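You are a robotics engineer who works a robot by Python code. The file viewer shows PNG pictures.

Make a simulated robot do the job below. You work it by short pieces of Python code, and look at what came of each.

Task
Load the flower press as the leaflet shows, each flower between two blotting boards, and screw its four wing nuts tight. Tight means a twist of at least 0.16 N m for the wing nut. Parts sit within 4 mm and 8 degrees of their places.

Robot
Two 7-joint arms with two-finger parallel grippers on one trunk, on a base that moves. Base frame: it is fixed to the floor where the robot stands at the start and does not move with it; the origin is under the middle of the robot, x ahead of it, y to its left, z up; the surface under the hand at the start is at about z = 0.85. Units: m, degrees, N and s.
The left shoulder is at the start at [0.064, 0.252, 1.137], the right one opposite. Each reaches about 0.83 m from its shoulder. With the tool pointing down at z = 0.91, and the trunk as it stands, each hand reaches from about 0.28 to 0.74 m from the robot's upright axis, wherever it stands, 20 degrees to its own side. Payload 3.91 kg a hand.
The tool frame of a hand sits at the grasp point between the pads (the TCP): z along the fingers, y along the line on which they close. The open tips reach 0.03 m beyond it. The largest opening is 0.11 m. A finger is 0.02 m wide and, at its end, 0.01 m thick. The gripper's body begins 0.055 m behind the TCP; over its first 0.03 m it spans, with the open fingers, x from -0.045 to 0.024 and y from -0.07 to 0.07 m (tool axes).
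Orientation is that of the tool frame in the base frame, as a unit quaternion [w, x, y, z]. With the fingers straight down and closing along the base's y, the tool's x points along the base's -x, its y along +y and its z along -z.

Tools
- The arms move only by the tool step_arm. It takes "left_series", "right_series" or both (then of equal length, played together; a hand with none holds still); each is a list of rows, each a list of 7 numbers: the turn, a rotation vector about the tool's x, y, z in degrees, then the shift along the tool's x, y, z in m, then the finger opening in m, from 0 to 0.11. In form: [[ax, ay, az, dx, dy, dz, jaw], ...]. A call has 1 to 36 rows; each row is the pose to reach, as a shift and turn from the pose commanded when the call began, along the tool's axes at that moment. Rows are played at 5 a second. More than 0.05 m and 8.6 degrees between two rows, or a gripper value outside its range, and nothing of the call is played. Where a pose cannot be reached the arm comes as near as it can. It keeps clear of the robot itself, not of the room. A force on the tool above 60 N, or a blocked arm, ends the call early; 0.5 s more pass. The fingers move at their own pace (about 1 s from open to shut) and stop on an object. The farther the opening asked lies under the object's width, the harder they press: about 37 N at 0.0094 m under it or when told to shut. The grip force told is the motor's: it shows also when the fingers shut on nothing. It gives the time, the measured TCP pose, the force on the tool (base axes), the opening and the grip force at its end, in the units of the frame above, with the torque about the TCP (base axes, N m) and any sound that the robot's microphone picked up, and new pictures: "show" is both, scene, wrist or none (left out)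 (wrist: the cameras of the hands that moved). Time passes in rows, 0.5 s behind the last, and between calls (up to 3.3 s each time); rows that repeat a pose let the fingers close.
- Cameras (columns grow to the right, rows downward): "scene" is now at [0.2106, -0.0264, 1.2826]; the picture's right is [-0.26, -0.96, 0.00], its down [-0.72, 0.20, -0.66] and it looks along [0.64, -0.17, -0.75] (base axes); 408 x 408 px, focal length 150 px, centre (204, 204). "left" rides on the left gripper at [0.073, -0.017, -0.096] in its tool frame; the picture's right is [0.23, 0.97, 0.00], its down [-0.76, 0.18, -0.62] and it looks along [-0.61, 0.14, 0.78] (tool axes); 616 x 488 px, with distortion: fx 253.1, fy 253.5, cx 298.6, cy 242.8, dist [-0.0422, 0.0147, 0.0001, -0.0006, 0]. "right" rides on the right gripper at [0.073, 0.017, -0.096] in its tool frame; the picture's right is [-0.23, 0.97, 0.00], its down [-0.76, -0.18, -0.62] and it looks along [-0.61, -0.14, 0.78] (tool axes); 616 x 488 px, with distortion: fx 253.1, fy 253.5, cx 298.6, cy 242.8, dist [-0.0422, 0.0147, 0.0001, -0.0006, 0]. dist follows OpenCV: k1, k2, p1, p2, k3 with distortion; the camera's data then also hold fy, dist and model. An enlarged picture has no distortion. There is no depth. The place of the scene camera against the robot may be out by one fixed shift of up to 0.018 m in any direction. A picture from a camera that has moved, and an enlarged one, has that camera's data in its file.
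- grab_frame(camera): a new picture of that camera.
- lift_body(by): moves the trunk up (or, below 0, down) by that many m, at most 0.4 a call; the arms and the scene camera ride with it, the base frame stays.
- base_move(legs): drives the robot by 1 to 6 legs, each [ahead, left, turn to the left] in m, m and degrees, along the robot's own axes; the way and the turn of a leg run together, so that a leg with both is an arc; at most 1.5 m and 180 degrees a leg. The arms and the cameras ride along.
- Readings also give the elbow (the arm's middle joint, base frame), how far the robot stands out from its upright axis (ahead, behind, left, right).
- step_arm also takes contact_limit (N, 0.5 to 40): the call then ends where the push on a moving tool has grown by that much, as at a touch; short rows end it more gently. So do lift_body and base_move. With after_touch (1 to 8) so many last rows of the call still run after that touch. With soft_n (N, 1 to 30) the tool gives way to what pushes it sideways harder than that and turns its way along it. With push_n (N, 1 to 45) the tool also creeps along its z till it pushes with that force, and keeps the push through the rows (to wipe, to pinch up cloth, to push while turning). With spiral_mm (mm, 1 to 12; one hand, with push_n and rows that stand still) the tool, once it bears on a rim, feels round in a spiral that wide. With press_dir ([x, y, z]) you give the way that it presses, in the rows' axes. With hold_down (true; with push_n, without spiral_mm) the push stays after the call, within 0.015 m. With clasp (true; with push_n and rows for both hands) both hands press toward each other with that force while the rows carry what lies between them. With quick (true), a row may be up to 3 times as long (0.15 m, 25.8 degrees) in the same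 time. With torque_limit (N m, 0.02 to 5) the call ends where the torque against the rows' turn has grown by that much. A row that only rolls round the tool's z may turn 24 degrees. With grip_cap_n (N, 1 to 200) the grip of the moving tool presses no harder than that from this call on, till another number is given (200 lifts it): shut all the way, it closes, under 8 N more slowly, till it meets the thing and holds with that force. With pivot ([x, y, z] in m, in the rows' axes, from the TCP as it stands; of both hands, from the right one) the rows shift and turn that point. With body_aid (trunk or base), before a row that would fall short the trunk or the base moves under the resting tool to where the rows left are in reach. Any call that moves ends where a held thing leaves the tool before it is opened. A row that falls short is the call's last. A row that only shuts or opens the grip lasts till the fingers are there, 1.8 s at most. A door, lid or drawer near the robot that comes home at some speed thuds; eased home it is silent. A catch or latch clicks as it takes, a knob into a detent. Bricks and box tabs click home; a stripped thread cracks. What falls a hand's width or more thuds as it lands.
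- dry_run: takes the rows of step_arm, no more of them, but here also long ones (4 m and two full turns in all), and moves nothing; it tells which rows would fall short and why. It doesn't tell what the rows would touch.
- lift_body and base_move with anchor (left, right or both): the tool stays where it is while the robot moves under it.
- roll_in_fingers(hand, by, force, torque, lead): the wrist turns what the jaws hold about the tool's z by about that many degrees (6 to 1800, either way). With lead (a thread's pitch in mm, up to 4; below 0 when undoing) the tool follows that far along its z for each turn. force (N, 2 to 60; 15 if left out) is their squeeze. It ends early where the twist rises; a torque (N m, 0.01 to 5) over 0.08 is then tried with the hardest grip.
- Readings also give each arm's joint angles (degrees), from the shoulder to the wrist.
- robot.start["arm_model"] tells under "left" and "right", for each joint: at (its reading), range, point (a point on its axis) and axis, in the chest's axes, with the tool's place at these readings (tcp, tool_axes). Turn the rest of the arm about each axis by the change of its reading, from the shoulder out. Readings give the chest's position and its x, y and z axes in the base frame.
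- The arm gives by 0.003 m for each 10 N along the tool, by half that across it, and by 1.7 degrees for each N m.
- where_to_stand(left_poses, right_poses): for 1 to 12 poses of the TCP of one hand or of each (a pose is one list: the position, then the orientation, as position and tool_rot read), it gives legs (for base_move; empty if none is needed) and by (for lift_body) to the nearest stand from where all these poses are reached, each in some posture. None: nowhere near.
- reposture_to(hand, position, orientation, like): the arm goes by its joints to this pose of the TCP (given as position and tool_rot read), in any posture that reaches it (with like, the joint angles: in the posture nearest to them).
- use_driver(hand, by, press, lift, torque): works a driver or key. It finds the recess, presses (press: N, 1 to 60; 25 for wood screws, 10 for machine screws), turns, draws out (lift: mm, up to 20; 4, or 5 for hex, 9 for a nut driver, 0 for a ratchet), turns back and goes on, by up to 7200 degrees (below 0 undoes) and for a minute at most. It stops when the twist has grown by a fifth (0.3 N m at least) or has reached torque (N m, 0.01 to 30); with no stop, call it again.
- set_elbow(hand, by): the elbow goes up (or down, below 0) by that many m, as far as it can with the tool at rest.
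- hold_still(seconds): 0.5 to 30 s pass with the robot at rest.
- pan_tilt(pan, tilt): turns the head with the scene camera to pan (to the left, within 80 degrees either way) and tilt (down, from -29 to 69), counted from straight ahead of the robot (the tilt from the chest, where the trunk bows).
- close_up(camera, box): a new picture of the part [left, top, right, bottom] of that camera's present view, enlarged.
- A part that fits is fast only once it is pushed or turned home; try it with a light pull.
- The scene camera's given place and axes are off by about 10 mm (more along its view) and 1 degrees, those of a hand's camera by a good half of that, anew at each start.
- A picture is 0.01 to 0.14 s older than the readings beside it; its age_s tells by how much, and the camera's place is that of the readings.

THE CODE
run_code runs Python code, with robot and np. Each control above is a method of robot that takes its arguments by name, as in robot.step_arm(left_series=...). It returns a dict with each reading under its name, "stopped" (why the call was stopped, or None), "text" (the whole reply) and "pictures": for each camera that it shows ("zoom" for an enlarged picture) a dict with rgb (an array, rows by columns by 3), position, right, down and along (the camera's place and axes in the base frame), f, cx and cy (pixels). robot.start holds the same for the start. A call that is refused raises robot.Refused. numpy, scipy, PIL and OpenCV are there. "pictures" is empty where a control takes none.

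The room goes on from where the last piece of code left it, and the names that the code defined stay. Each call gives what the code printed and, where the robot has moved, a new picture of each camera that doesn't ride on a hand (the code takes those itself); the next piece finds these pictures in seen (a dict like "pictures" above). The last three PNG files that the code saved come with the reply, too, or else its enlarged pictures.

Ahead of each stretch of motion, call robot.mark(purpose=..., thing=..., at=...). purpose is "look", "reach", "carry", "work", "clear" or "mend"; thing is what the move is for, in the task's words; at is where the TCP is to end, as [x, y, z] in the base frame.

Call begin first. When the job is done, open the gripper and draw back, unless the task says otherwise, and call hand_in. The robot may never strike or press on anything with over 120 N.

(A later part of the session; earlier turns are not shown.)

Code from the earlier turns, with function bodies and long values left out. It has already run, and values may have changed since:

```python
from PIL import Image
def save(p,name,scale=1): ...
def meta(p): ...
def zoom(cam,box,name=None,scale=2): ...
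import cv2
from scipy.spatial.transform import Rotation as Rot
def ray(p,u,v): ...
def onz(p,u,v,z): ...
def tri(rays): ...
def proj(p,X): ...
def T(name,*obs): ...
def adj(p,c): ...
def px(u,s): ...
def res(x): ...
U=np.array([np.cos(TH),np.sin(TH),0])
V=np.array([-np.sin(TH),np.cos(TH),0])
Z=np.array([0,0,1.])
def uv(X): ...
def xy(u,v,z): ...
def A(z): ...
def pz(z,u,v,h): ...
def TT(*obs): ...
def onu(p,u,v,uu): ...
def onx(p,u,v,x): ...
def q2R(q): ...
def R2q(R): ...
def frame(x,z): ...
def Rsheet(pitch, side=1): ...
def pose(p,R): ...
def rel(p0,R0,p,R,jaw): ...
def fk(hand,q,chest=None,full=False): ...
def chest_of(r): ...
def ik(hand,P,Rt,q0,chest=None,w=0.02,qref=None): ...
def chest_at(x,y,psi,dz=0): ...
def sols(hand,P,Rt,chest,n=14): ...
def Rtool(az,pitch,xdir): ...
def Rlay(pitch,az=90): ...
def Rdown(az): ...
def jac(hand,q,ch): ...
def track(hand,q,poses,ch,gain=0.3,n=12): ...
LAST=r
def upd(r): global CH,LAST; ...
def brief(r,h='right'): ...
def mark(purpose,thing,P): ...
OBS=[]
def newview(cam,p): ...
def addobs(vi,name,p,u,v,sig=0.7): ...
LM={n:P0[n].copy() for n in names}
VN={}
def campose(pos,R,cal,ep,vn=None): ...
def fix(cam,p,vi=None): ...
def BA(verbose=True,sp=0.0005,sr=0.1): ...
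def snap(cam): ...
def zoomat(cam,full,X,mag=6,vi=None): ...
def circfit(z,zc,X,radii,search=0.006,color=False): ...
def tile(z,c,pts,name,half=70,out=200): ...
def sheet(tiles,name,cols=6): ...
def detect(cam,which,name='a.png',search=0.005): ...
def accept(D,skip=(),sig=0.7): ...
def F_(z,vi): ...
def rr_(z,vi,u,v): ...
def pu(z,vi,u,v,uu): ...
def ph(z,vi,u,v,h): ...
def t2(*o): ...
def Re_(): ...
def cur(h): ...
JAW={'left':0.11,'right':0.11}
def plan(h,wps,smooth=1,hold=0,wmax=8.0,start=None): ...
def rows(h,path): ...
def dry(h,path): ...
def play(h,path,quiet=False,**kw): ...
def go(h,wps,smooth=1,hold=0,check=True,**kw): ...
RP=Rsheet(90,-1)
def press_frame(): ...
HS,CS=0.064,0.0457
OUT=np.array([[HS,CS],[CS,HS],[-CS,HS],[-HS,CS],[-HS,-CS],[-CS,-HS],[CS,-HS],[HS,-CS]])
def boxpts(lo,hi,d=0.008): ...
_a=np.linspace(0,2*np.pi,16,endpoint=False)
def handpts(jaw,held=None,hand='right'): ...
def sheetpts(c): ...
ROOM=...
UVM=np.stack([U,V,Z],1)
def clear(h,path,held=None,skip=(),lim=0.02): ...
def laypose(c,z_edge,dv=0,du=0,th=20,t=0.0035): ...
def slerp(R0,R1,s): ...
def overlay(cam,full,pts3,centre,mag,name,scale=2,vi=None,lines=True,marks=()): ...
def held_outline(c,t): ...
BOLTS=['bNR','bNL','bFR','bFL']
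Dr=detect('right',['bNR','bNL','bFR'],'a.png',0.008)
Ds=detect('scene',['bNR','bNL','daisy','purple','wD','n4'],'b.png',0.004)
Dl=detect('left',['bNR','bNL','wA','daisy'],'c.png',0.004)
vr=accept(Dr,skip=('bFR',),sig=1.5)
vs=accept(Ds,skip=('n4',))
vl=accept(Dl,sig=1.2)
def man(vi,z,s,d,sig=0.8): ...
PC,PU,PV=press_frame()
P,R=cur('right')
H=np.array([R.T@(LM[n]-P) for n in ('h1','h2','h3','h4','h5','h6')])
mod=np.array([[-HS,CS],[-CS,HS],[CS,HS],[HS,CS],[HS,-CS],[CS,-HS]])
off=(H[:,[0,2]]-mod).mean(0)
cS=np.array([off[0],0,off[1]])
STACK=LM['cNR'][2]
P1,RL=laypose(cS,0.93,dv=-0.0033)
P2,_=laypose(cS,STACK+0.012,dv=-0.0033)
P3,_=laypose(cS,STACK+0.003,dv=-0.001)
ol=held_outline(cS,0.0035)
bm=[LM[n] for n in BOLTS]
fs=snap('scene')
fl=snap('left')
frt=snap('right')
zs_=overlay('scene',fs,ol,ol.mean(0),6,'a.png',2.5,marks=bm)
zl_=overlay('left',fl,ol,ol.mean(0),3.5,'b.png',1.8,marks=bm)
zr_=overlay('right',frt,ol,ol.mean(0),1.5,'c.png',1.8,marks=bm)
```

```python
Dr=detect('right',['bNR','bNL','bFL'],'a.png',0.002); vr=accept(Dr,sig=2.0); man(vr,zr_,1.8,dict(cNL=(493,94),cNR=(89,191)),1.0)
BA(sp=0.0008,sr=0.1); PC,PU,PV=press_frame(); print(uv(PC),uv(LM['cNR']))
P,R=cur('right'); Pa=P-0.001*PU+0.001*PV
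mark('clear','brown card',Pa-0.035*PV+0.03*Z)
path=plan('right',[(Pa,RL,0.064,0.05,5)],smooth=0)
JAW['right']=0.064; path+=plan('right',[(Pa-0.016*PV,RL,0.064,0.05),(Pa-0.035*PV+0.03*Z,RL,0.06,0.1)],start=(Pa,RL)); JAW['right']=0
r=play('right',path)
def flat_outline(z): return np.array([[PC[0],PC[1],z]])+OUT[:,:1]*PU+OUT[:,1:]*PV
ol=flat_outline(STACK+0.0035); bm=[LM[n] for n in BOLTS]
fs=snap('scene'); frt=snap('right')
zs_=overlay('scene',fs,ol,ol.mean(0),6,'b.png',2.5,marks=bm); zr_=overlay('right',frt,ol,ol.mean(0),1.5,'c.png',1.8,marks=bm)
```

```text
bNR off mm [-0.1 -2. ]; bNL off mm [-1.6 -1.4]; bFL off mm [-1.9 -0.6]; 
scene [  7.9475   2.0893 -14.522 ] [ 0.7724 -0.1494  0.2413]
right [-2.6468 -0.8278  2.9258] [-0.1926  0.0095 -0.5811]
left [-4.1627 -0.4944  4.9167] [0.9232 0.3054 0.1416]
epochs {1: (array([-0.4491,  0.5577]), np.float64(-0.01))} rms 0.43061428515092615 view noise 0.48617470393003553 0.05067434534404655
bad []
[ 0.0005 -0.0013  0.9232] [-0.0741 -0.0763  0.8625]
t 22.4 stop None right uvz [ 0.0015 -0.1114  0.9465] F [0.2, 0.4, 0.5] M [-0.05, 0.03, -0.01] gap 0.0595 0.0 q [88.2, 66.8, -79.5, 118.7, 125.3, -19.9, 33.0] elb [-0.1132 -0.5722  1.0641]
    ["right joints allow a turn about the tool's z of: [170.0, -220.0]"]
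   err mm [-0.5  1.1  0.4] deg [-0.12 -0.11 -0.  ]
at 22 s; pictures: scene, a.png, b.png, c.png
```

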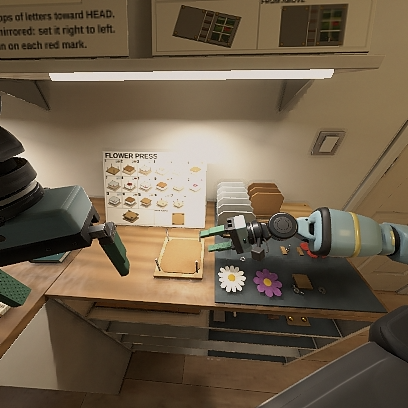

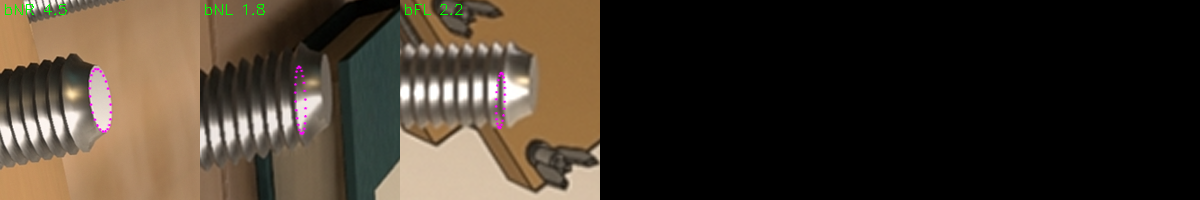

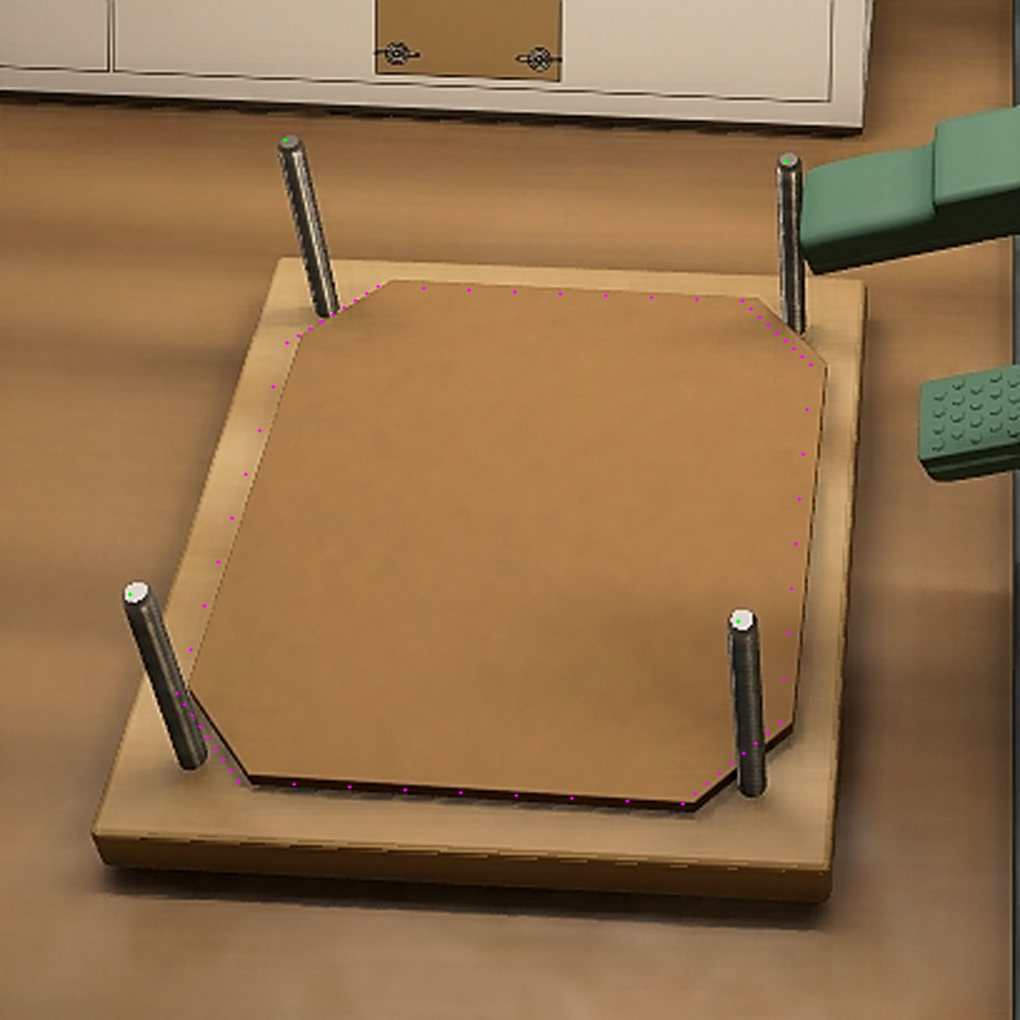

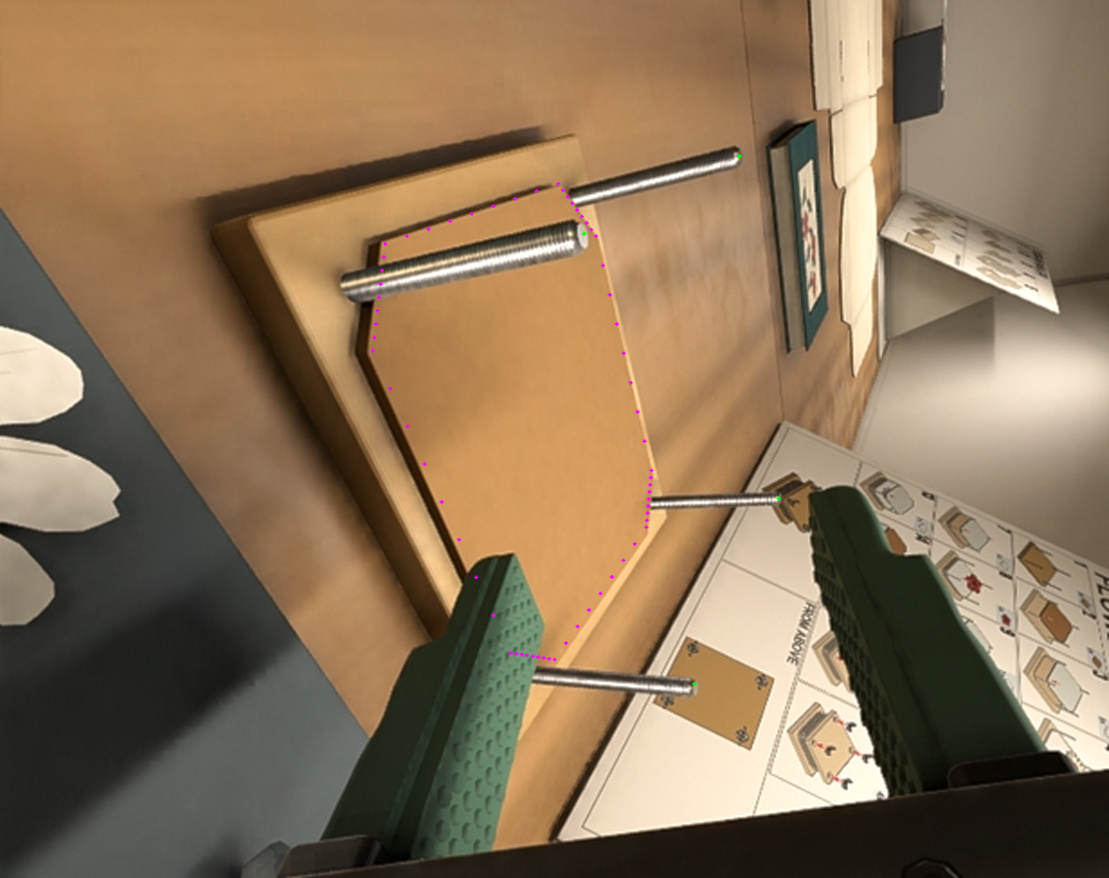

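```python
OBS[:]=[o for o in OBS if not(o[0]==vr and o[1] in('bNL','bFL'))]
Dr=detect('right',['bNR','bNL','bFR','bFL'],'a.png',0.0012); vr=accept(Dr,skip=('bNL','bFR','bFL'),sig=2.0); man(vr,zr_,1.8,dict(cNL=(577,135),cNR=(250,219),bNL=(739,156),bFR=(693,688),bFL=(779,499)),0.9)
BA(sp=0.0007,sr=0.1); PC,PU,PV=press_frame(); print(uv(PC),uv(LM['cNR']),uv(LM['cardTL']),uv(LM['cardTR']),uv(LM['wA']))
TOPZ=LM['cardTR'][2]
BL=[(ph('zsK',6,*l,TOPZ)+ph('zsK',6,*r_,TOPZ))/2 for l,r_ in [((167,511),(554,523)),((158,410),(523,422)),((151,321),(494,329)),((145,239),(469,246)),((139,167),(447,175)),((133,102),(426,108))]]
print(np.array(BL))
# filtered estimate of the commanded pose
EST={}
def meas(h):
    Re,t=Re_(); return Re@np.array(LAST[h+'_position'],float)+t,Re@q2R(LAST[h+'_tool_rot'])
def cur(h): return EST[h] if h in EST else meas(h)
def play(h,path,quiet=False,K=0.3,**kw):
    while path:
        part,path=path[:36],path[36:]
        r=upd(robot.step_arm(**{h+'_series':rows(h,part)},**kw)); JAW[h]=part[-1][2]
        P,R=meas(h); Pt,Rt=part[-1][:2]; e=P-Pt; rv=Rot.from_matrix(R@Rt.T).as_rotvec()
        if r['stopped'] or 'push_n' in kw or 'soft_n' in kw or np.linalg.norm(e)>0.004: EST[h]=(P,R)
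        else: EST[h]=(Pt+K*e,Rot.from_rotvec(K*rv).as_matrix()@Rt)
        if not quiet or r['stopped']:
            brief(r,h); print('   err mm',np.round(e@UVM*1000,1),'deg',np.round(np.degrees(rv)@UVM,2))
        if r['stopped']: break
    return r
def brief(r,h='right'):
    print('t',r['time'],'stop',r['stopped'],h,'uvz',uv(meas(h)[0]),'F',r[h+'_contact_force'],'M',r[h+'_moment'],'gap',r[h+'_finger_gap'],r[h+'_finger_force'],'q',np.round(r[h+'_joint angles']).astype(int).tolist(),'elb',np.round(uv(r[h+'_elbow']),2))
    extra=[l for l in r['text'].split('\n') if not any(l.startswith(k) for k in ('time','left_','right_','trunk travel','robot x','stands out','chest','head pan','right joints allow','left joints allow'))]
    if extra: print('   ',extra)
for k in ROOM:
    if k not in('wall','shelf','counter') and not k.startswith('gus'): ROOM[k][1][2]-=0.003
BLOT_V=np.mean([b[1] for b in BL[:3]])
Pg=xy(BL[0][0],BLOT_V,TOPZ+0.015)
path=plan('right',[(xy(0.0,-0.15,1.02),slerp(RL,RP,0.3),0.024,0.2),(xy(0.06,BLOT_V,1.05),slerp(RL,RP,0.85),0.024,0.2),(Pg+0.033*Z,RP,0.022,0.15),(Pg,RP,0.02,0.07)])
clear('right',path); print(dry('right',path))
```

```text
bNR off mm [-0.2  0.5]; bNL off mm [-1.2  0.8]; bFR off mm [0.5 1.4]; bFL off mm [0.9 0.1]; 
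scene [  8.2123   2.1368 -13.7108] [ 0.7777 -0.1378  0.2271]
right [-2.4745 -0.9247  3.2629] [-0.2147 -0.0706 -0.6222]
left [-4.884  -0.5536  5.5584] [0.9483 0.2899 0.1284]
epochs {1: (array([-0.463 ,  0.4831]), np.float64(-0.022))} rms 0.3988757715750553 view noise 0.45980952899257693 0.0358017377336113
bad []
[ 0.0006 -0.0021  0.9233] [-0.0738 -0.0769  0.8624] [ 0.1718 -0.2774  0.9858] [ 0.1718 -0.369   0.9856] [-0.0003 -0.2094  0.8585]
[[ 0.0904 -0.1871  0.9856]
 [ 0.1299 -0.187   0.9856]
 [ 0.1699 -0.1869  0.9856]
 [ 0.2107 -0.1871  0.9856]
 [ 0.25   -0.187   0.9856]
 [ 0.2901 -0.1868  0.9856]]
clearance mm: {'fing-bl1': (7.9, 16), 'fing-bl2': (15.7, 17)} rows 18
every row is in reach
at 22 s; pictures: scene, a.png
```

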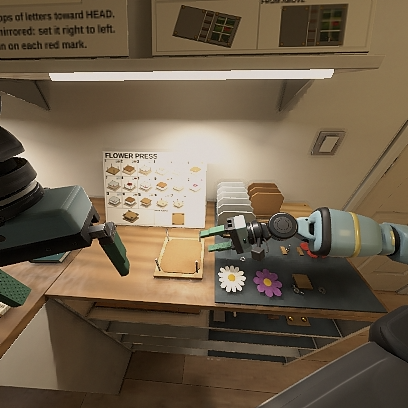

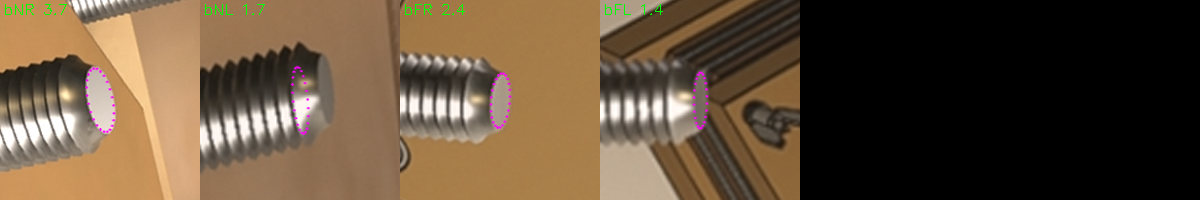

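```python
def pick_path(u,v,via):
    Pg=xy(u,v,TOPZ+0.014)
    path=plan('right',via+[(Pg+0.033*Z,RP,0.022,0.15),(Pg,RP,0.02,0.07)])
    return Pg,path+[(Pg,RP,0.0)]
Pg,path=pick_path(0.0903,-0.187,[(xy(0.0,-0.15,1.02),slerp(RL,RP,0.3),0.024,0.2),(xy(0.06,BLOT_V,1.05),slerp(RL,RP,0.85),0.024,0.2)])
mark('reach','blotting board',Pg)
r=play('right',path)
GP,GR=cur('right'); cS=GR.T@(xy(0.0903,-0.187,TOPZ-HS)-GP); print(cS); cS[1]=0; cS[2]+=0.0013
del ROOM['bl1']
STACK=0.8622+0.0033
Ph,RL=laypose(cS,0.94,dv=-0.0033,t=0.0015)
path=plan('right',[(GP+[0,0,0.042],GR,0,0.08),(xy(0.02,-0.20,1.06),slerp(RP,RL,0.15),0,0.15),(xy(-0.005,-0.15,1.05),slerp(RP,RL,0.65),0,0.2),(Ph+0.01*Z,RL,0,0.2),(Ph,RL,0,0.1)])
clear('right',path,sheetpts(cS),skip=('railB','mat','table')); print(dry('right',path))
save(snap('right'),'a.png',1.6)
```

```text
t 27.4 stop None right uvz [ 0.0915 -0.1886  0.9999] F [0.6, 1.0, 0.9] M [0.01, 0.02, -0.03] gap 0.0011 26.9 q [119, 47, -84, 96, 92, -97, -20] elb [-0.04 -0.47  1.15]
   err mm [ 1.2 -1.6  0.3] deg [ 0.19 -0.31  0.  ]
[-0.0004  0.0005  0.0781]
clearance mm: {'held-bNL': (18.7, 19)} rows 20
every row is in reach
at 27 s; pictures: scene, a.png
```

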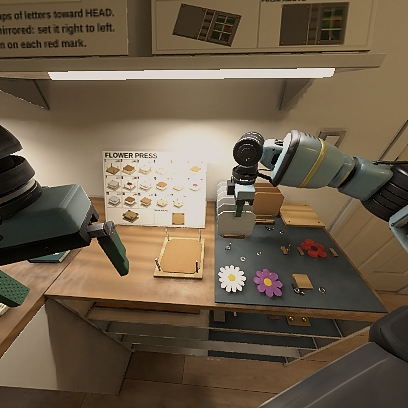

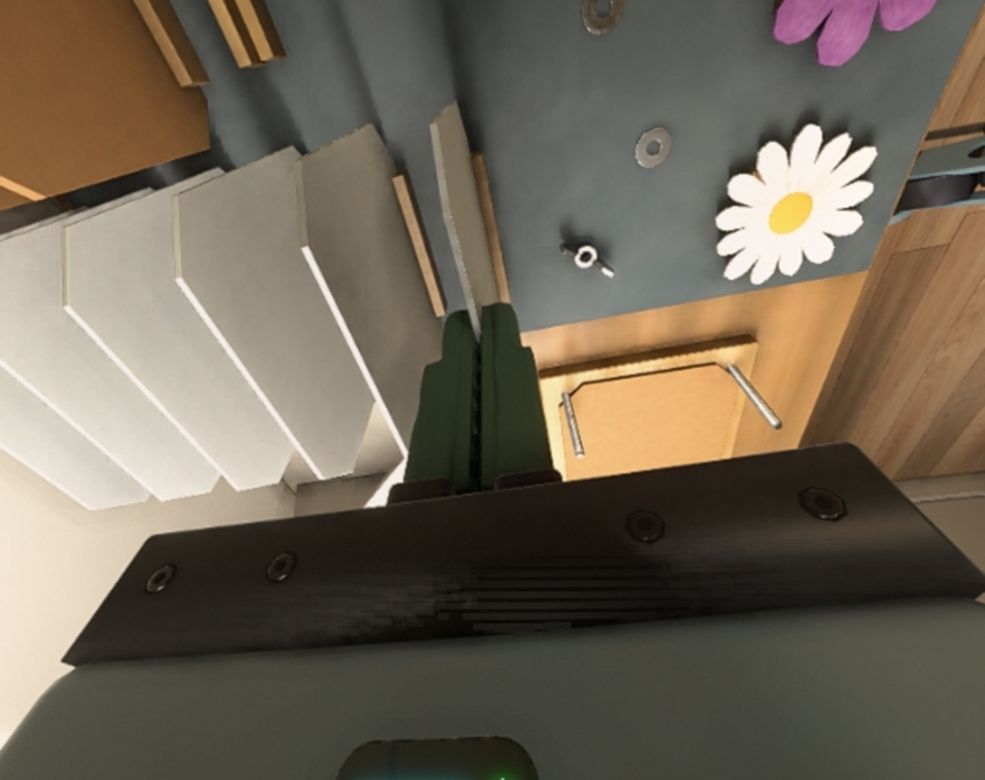

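```python
Dr=detect('right',['wA','wB','daisy','n1','bNR','bFR'],'a.png',0.003); accept(Dr,skip=('wB',),sig=1.5)
mark('carry','blotting board',Ph)
r=play('right',path)
ol=held_outline(cS,0.0015); bm=[LM[n] for n in BOLTS]
fs=snap('scene'); frt=snap('right')
zs_=overlay('scene',fs,ol,ol.mean(0)-0.015*Z,5.5,'b.png',2.5,marks=bm); zr_=overlay('right',frt,ol,ol.mean(0),1.5,'c.png',1.8,marks=bm)
```

```text
wA off mm [1.1 0.2]; wB off mm [ 1.2 -0.1]; daisy off mm [0.8 0.4]; n1 off mm [1.  0.5]; bNR off mm [1.1 0.3]; bFR off mm [1.  0.3]; 
t 31.7 stop None right uvz [-0.002  -0.0756  0.99  ] F [-0.3, -0.6, 0.5] M [-0.01, 0.04, 0.01] gap 0.0011 26.9 q [98, 62, -82, 120, 111, -20, 54] elb [-0.09 -0.55  1.08]
   err mm [-2.3  0.2  0.3] deg [ 0.03  0.06 -0.08]
at 32 s; pictures: scene, a.png, b.png, c.png
```

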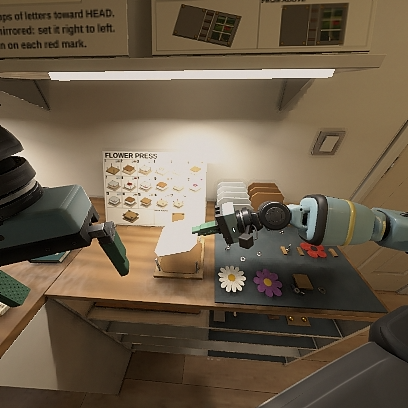

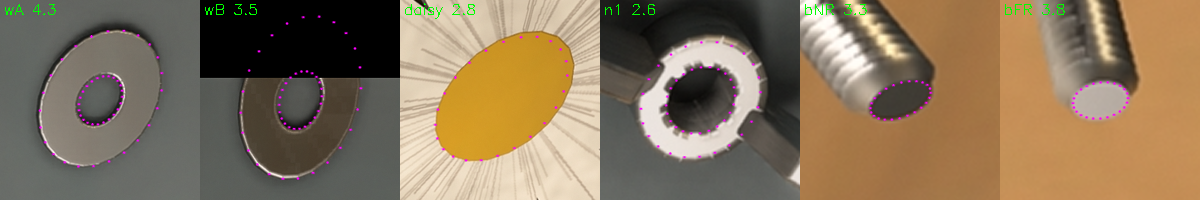

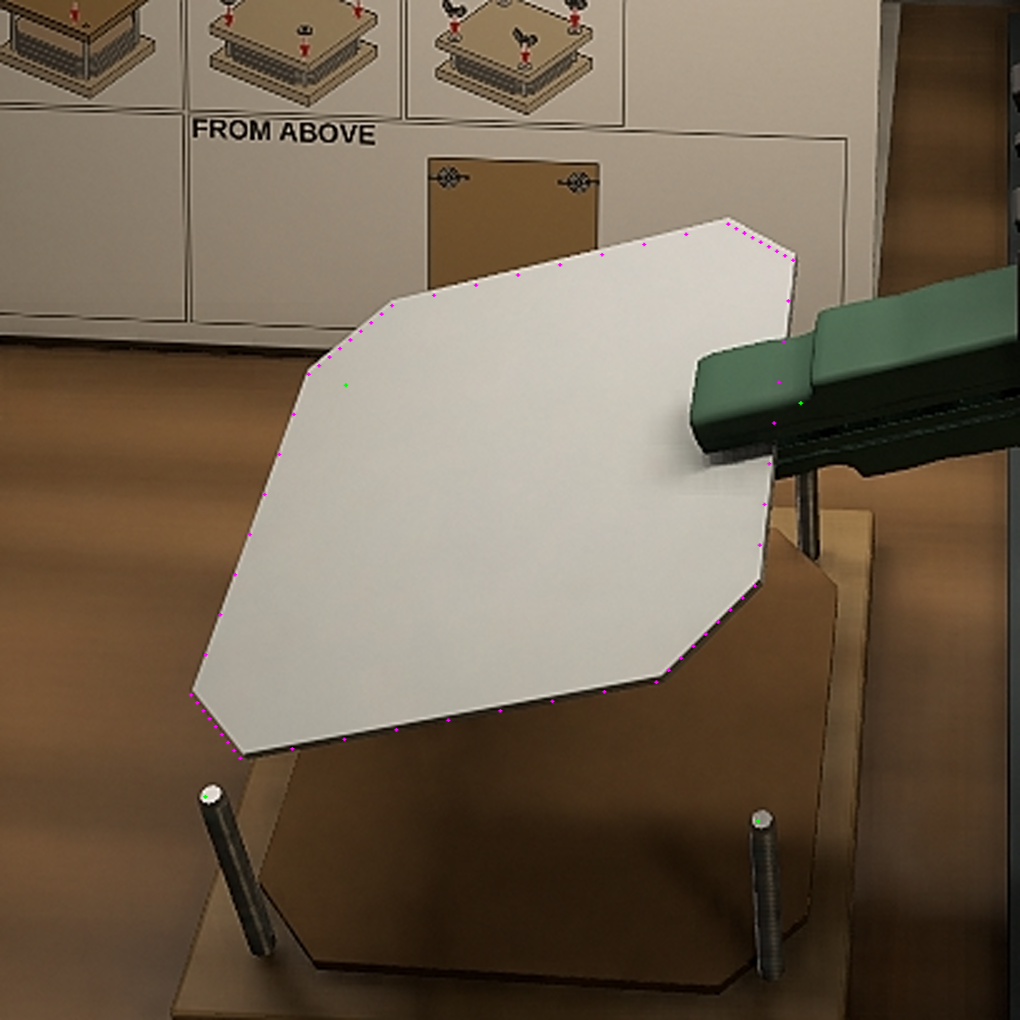

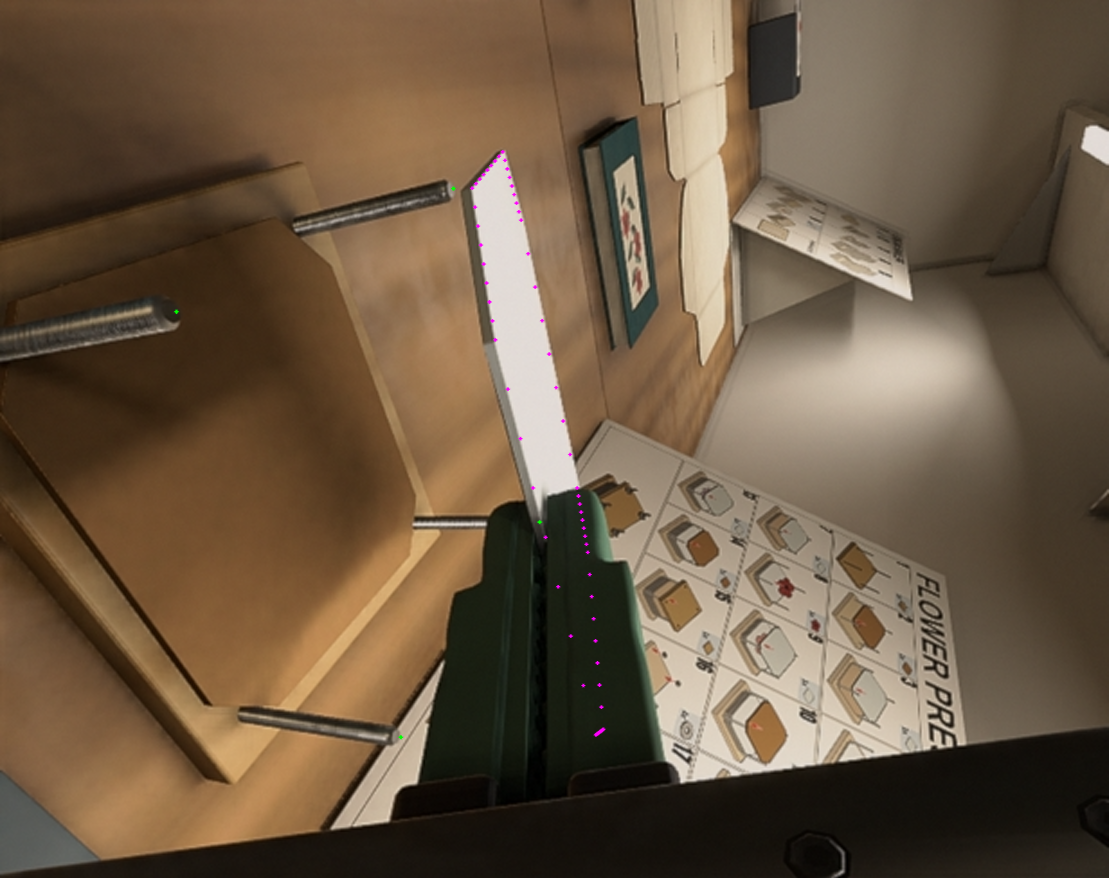

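```python
def lay_down(cS,t,stack,thing,pre=[],go_=True):
    P2,RL=laypose(cS,stack+0.014,dv=-0.0033,t=t); P3,_=laypose(cS,stack+0.002,dv=-0.0005,t=t)
    mark('carry',thing,P3)
    r=play('right',plan('right',pre+[(P2,RL,0,0.08),(P3,RL,0,0.03)]))
    return r
def release(thing,jaw=0.064):
    P,R=cur('right'); Pa=P+0.001*PV
    mark('clear',thing,Pa-0.035*PV+0.03*Z)
    path=plan('right',[(Pa,R,jaw,0.05,5)],smooth=0)
    JAW['right']=jaw; path+=plan('right',[(Pa-0.019*PV,R,jaw,0.05),(Pa-0.035*PV+0.03*Z,R,0.06,0.1)],start=(Pa,R)); JAW['right']=0
    return play('right',path)
def check_flat(z):
    ol=flat_outline(z); bm=[LM[n] for n in BOLTS]
    fs=snap('scene'); frt=snap('right')
    return overlay('scene',fs,ol,ol.mean(0),6,'b.png',2.2,marks=bm),overlay('right',frt,ol,ol.mean(0),1.6,'c.png',1.6,marks=bm)
r=lay_down(cS,0.0015,STACK,'blotting board')
if not r['stopped'] and np.linalg.norm(r['right_contact_force'])<2.5:
    r=release('blotting board')
STACK+=0.0015
zs_,zr_=check_flat(STACK)
```

```text
t 33.6 stop None right uvz [ 0.0022 -0.072   0.9174] F [-0.8, -0.8, 0.0] M [-0.01, 0.03, -0.01] gap 0.0011 26.8 q [86, 59, -81, 115, 116, -17, 39] elb [-0.1  -0.54  1.04]
   err mm [1.9 1.  0.2] deg [-0.03 -0.08  0.12]
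t 37.3 stop None right uvz [ 0.0014 -0.1069  0.9478] F [-0.7, 0.8, -0.2] M [-0.03, 0.02, 0.05] gap 0.06 0.2 q [85, 66, -75, 119, 120, -21, 38] elb [-0.11 -0.57  1.06]
   err mm [ 0.5 -0.2  0.5] deg [ 0.03  0.08 -0.11]
at 37 s; pictures: scene, b.png, c.png
```

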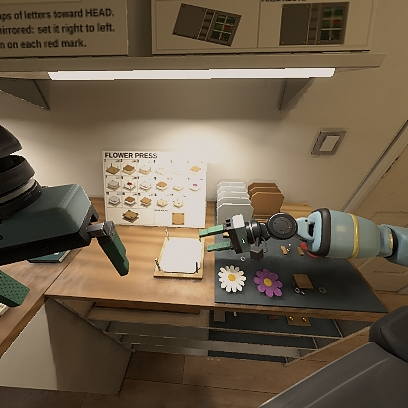

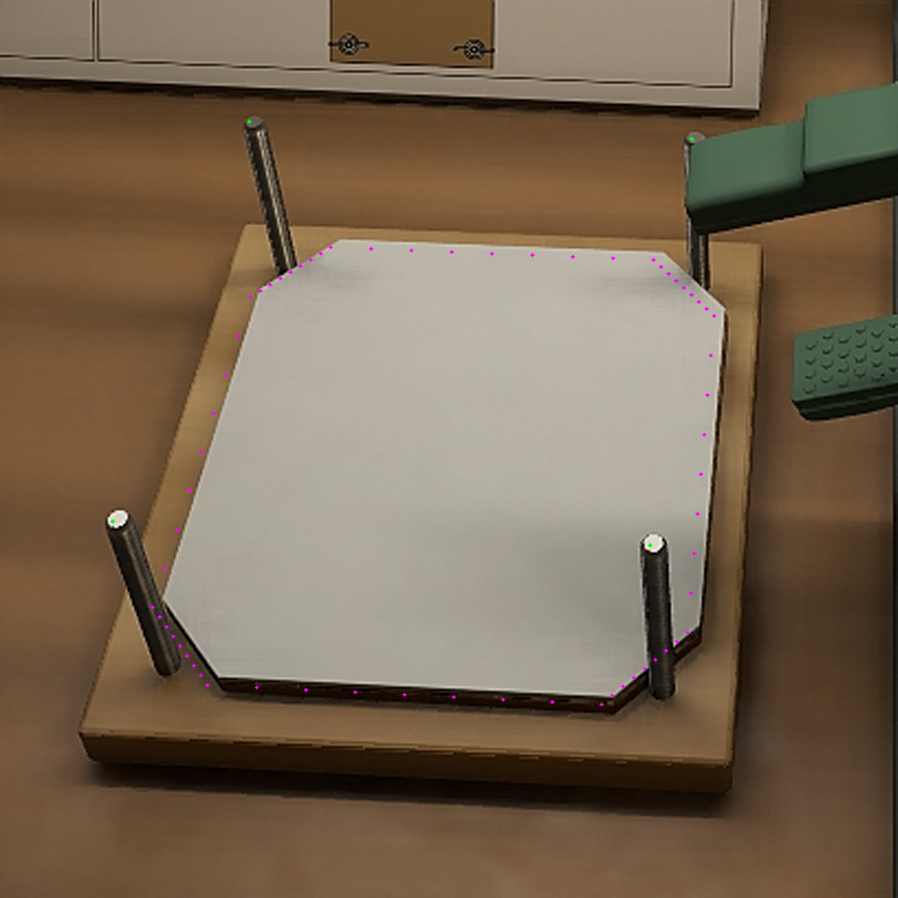

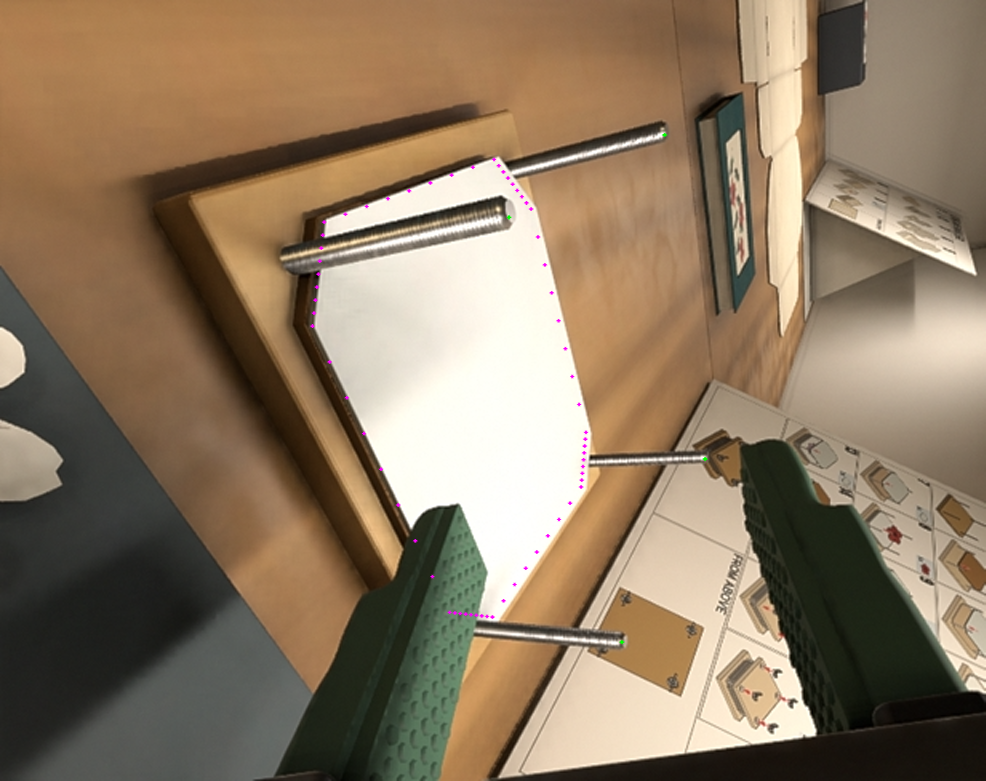

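```python
frt=snap('right'); save(frt,'a.png',1.6)
def rectify(zc,centre,half,n=600,ax=(None,None)):
    a=ax[0] if ax[0] is not None else -V; b=ax[1] if ax[1] is not None else -U
    g=np.linspace(-half,half,n); X=centre+g[None,:,None]*a+g[:,None,None]*b
    q=proj(zc,X.reshape(-1,3)).reshape(n,n,2).astype(np.float32)
    return cv2.remap(np.asarray(zc['rgb']).astype(np.uint8),q[...,0],q[...,1],cv2.INTER_CUBIC)
FI={'daisy':rectify(F_('zsA',0),LM['daisy']-0.0005*Z,0.05,500),'purple':rectify(F_('zsA',0),LM['purple']-0.0005*Z,0.05,500),'poppy':rectify(F_('zrA',1),LM['poppy']-0.0005*Z,0.05,500)}
Image.fromarray(np.hstack(list(FI.values()))).save('b.png')
for n in FI: print(n,uv(LM[n]))
```

```text
daisy [-0.0707 -0.164   0.8667]
purple [-0.0785 -0.2664  0.8668]
poppy [ 0.0466 -0.4599  0.8672]
at 37 s; pictures: a.png, b.png
```

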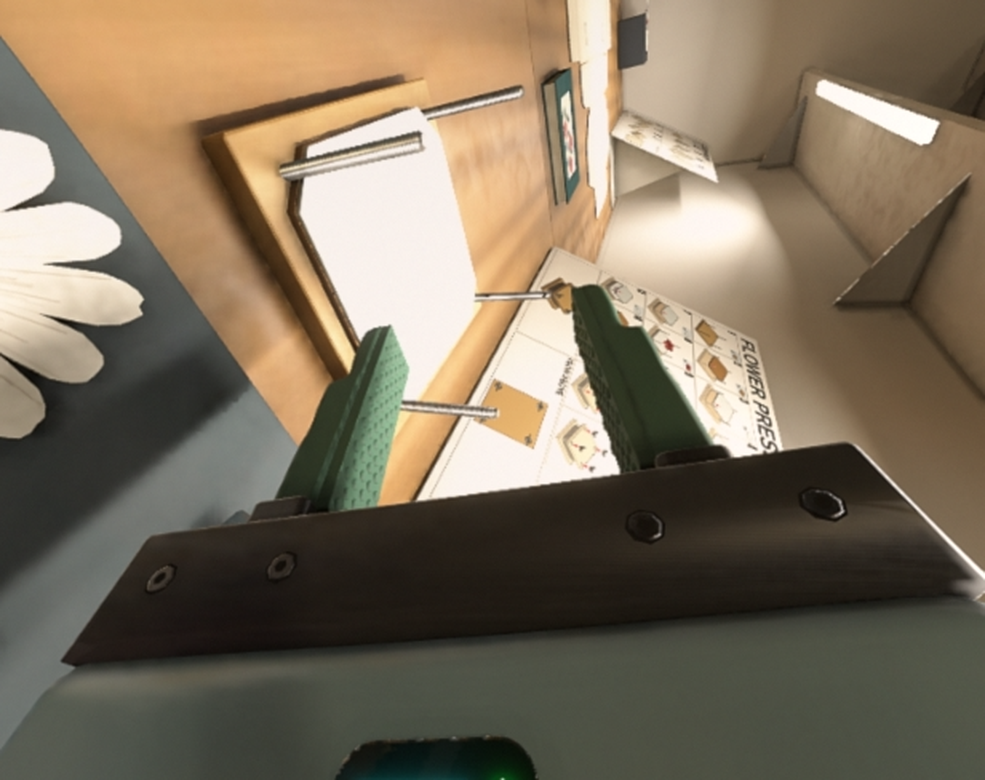

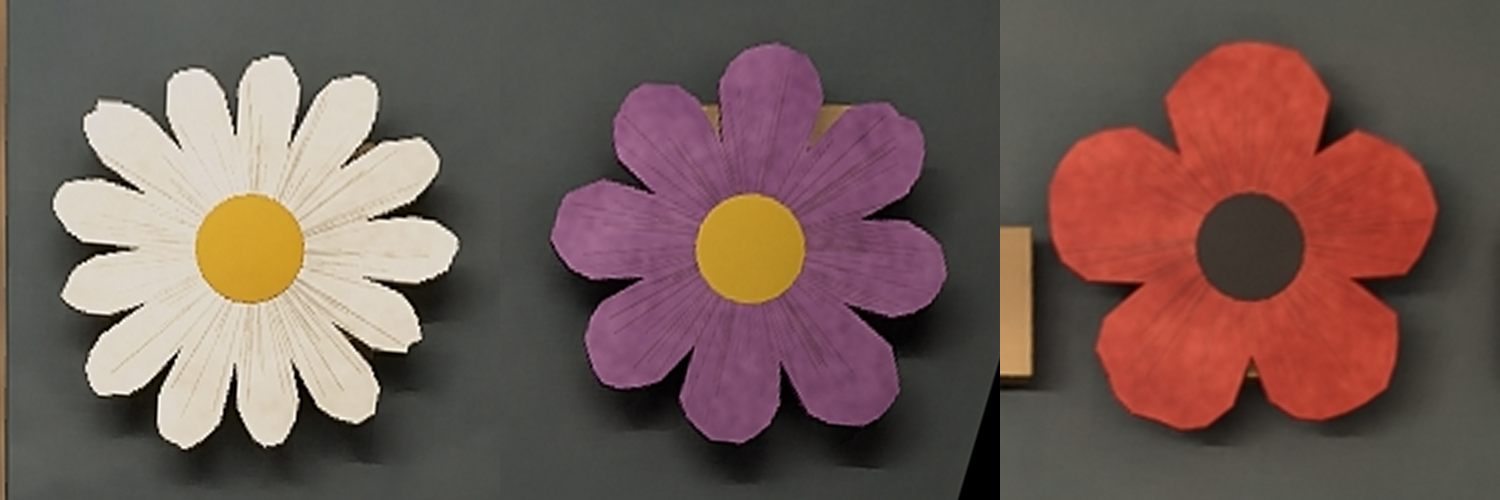

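```python
za=zoom('scene',[140,146,208,214]); 
im=np.asarray(za['rgb']).astype(np.uint8)
def crop(im,c,h,s): 
    M=np.array([[s,0,h*s-s*c[0]],[0,s,h*s-s*c[1]]],float); return cv2.warpAffine(im,M,(int(2*h*s),int(2*h*s)),flags=cv2.INTER_LANCZOS4)
zb=zoom('scene',[160,158,184,182]); zc_=zoom('scene',[183,175,207,199]); zd=zoom('scene',[120,174,144,198])
zb=zoom('scene',[150,158,174,182])
print(zb['f'])
Image.fromarray(np.hstack([cv2.resize(np.asarray(z['rgb']).astype(np.uint8),None,fx=1.3,fy=1.3,interpolation=cv2.INTER_CUBIC) for z in (zb,zd,zc_)])).save('a.png')
ze=zoom('right',[375,180,465,250],'b.png',1.8)
```

```text
2397.2
at 37 s; pictures: a.png, b.png
```

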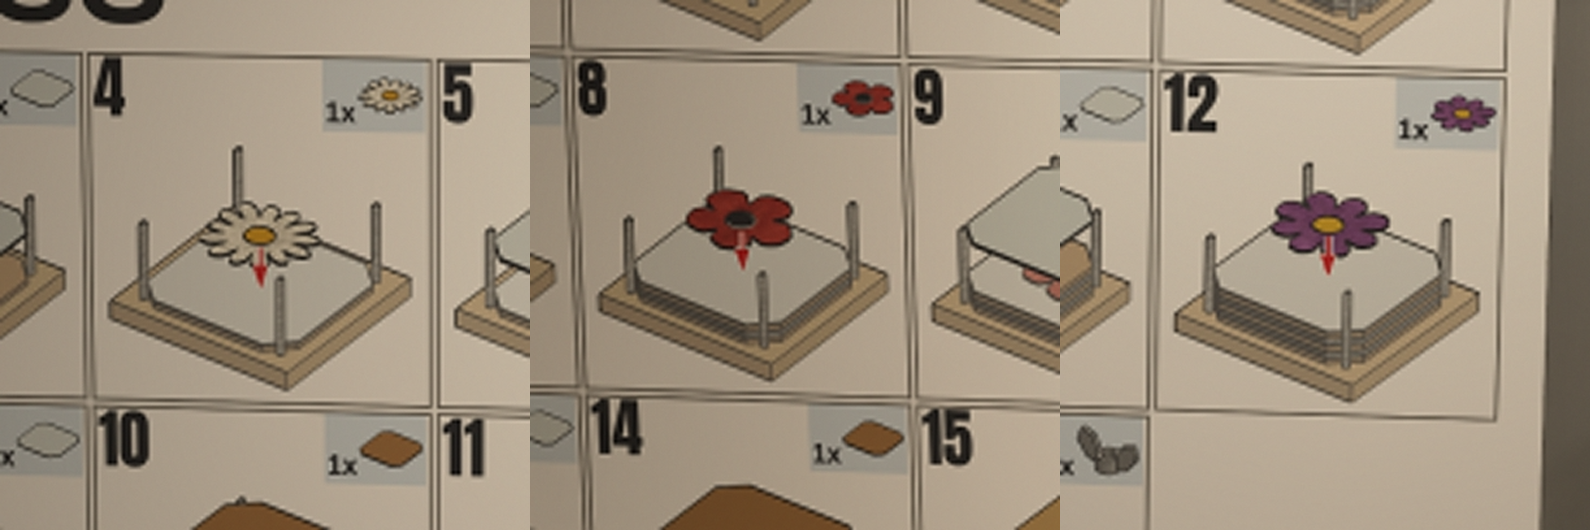

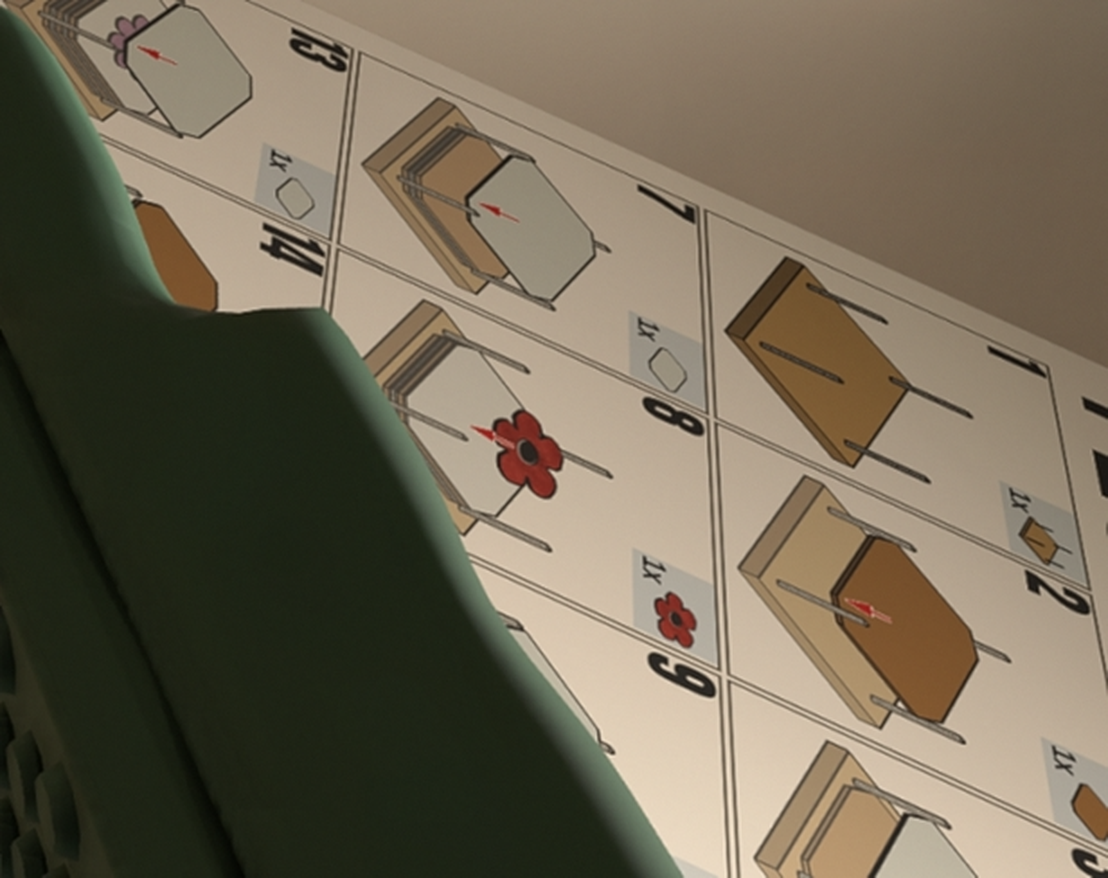

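```python
big=np.array(Image.open('a.png').convert('RGB'))
PAN={'daisy':((143,221),(238,147),(376,204),(280,278),(260,235)),'poppy':((629,217),(718,147),(853,203),(762,273),(740,218)),'purple':((1210,235),(1308,164),(1447,220),(1347,292),(1328,225))}
LI={}
for n,(NL,FL,FR,NR,c) in PAN.items():
    NL,FL,FR,NR,c=map(np.array,(NL,FL,FR,NR,c)); er=((NR-NL)+(FR-FL))/2/0.117; ed=((NL-FL)+(NR-FR))/2/0.117
    g=np.linspace(-0.05,0.05,500); q=(c+g[None,:,None]*er+g[:,None,None]*ed).astype(np.float32)
    LI[n]=cv2.remap(big,q[...,0],q[...,1],cv2.INTER_CUBIC)
Image.fromarray(np.vstack([np.hstack([LI[n] for n in FI]),np.hstack([FI[n] for n in FI])])).save('c.png')
```

```text
at 37 s; pictures: c.png
```

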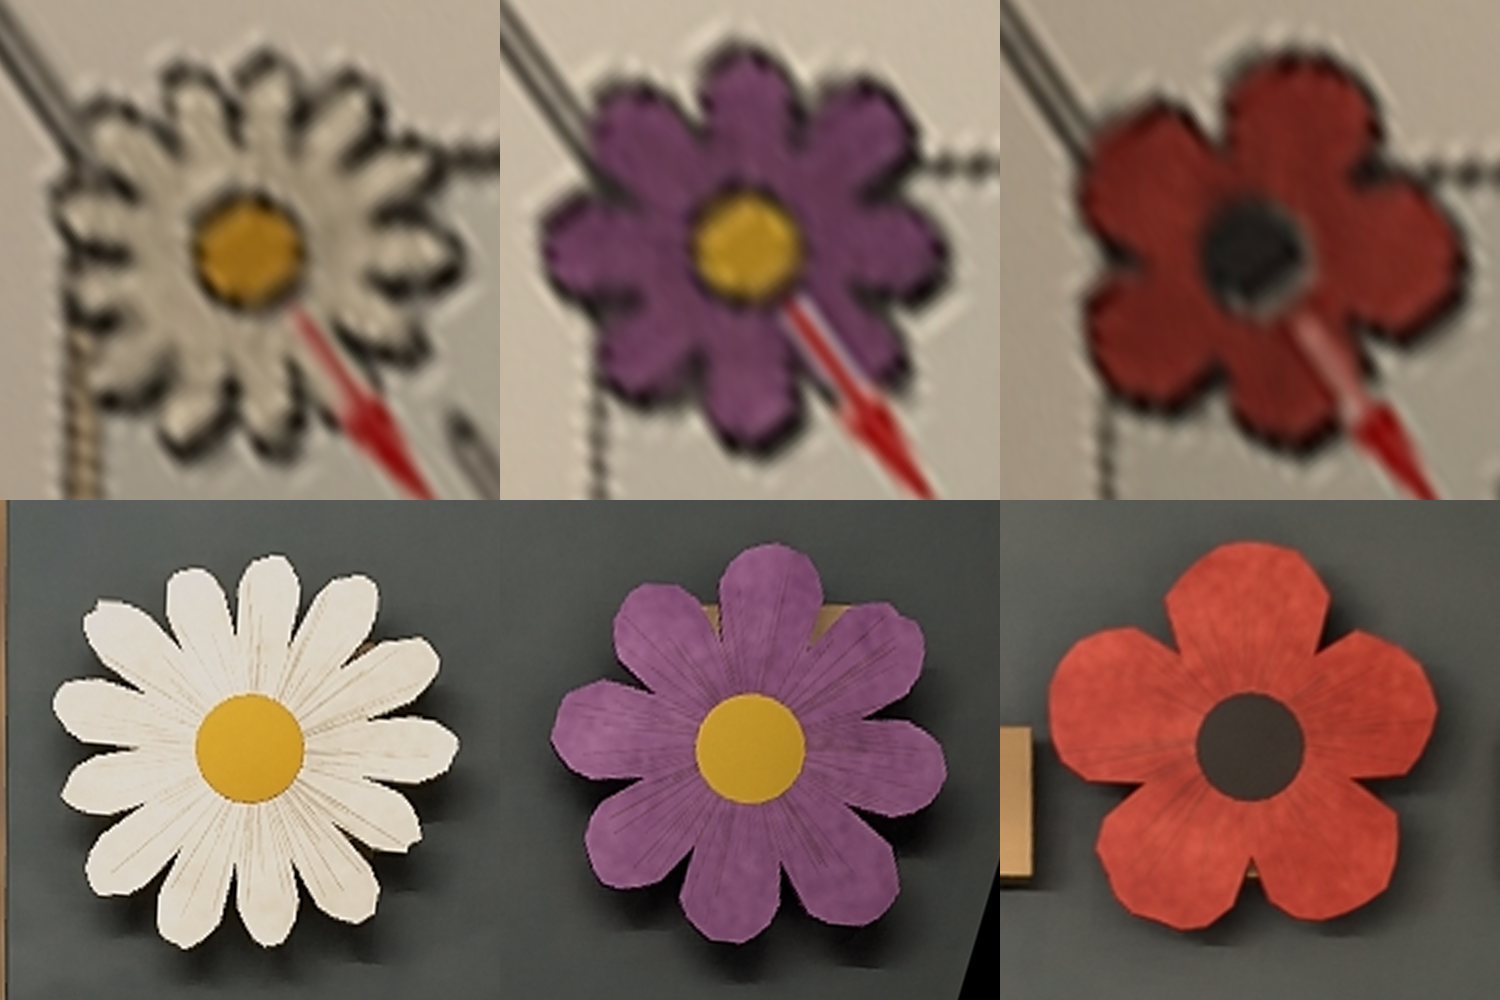

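```python
BA(sp=0.0007,sr=0.1); PC,PU,PV=press_frame(); print(uv(PC),uv(LM['cNR']),uv(LM['cardTR']),uv(LM['wA']),uv(LM['daisy']),uv(LM['k1']))
D_=LM['daisy'].copy(); Pg=np.array([D_[0],D_[1],D_[2]-0.0045+0.03])
path=plan('right',[(xy(-0.02,-0.14,0.985),slerp(RL,RP,0.45),0.08,0.2),(Pg+0.045*Z,RP,0.102,0.2),(Pg+0.016*Z,RP,0.102,0.08)])
clear('right',path); print(dry('right',path))
mark('reach','daisy',Pg)
r=play('right',path)
Dr=detect('right',['daisy','wA','n1','bNR','bFR'],'a.png',0.003); 
P,R=cur('right'); tips=[P+R@[sx*0.01,sy*r['right_finger_gap']/2,0.03] for sx in (1,-1) for sy in (1,-1)]
z=overlay('right',Dr['full'],D_+0.042*np.stack([np.cos(_a),np.sin(_a),0*_a],1),D_,1.6,'b.png',1.8,lines=False,marks=tips)
```

```text
scene [  8.2699   2.3747 -14.1283] [ 0.7763 -0.1505  0.2093]
right [-2.7358 -1.155   3.1036] [-0.2088 -0.0538 -0.6402]
left [-4.5716 -0.9115  5.3537] [0.9434 0.2927 0.1128]
epochs {1: (array([-0.4184,  0.5731]), np.float64(-0.024))} rms 0.3983385080219733 view noise 0.45598751901162565 0.03525473244208382
bad []
[ 0.0003 -0.0019  0.9231] [-0.0741 -0.0768  0.8621] [ 0.1719 -0.3691  0.9854] [-0.0005 -0.2094  0.8582] [-0.071  -0.164   0.8664] [-0.0487 -0.3504  0.864 ]
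clearance mm: {'fing-daisy': (11.6, 17), 'fing-mat': (19.9, 17)} rows 18
every row is in reach
t 41.2 stop None right uvz [-0.0714 -0.1636  0.9076] F [-0.5, 0.2, -0.2] M [0.03, 0.06, -0.01] gap 0.1012 0.0 q [110, 48, -90, 127, 83, -89, 11] elb [-0.04 -0.47  1.11]
   err mm [-0.4  0.4 -0.3] deg [-0.18  0.15  0.  ]
daisy off mm [0.4 0.6]; wA off mm [0.6 0.9]; n1 off mm [0.2 0.5]; bNR off mm [3.  2.9]; bFR off mm [1.8 2.4];
at 41 s; pictures: scene, a.png, b.png
```

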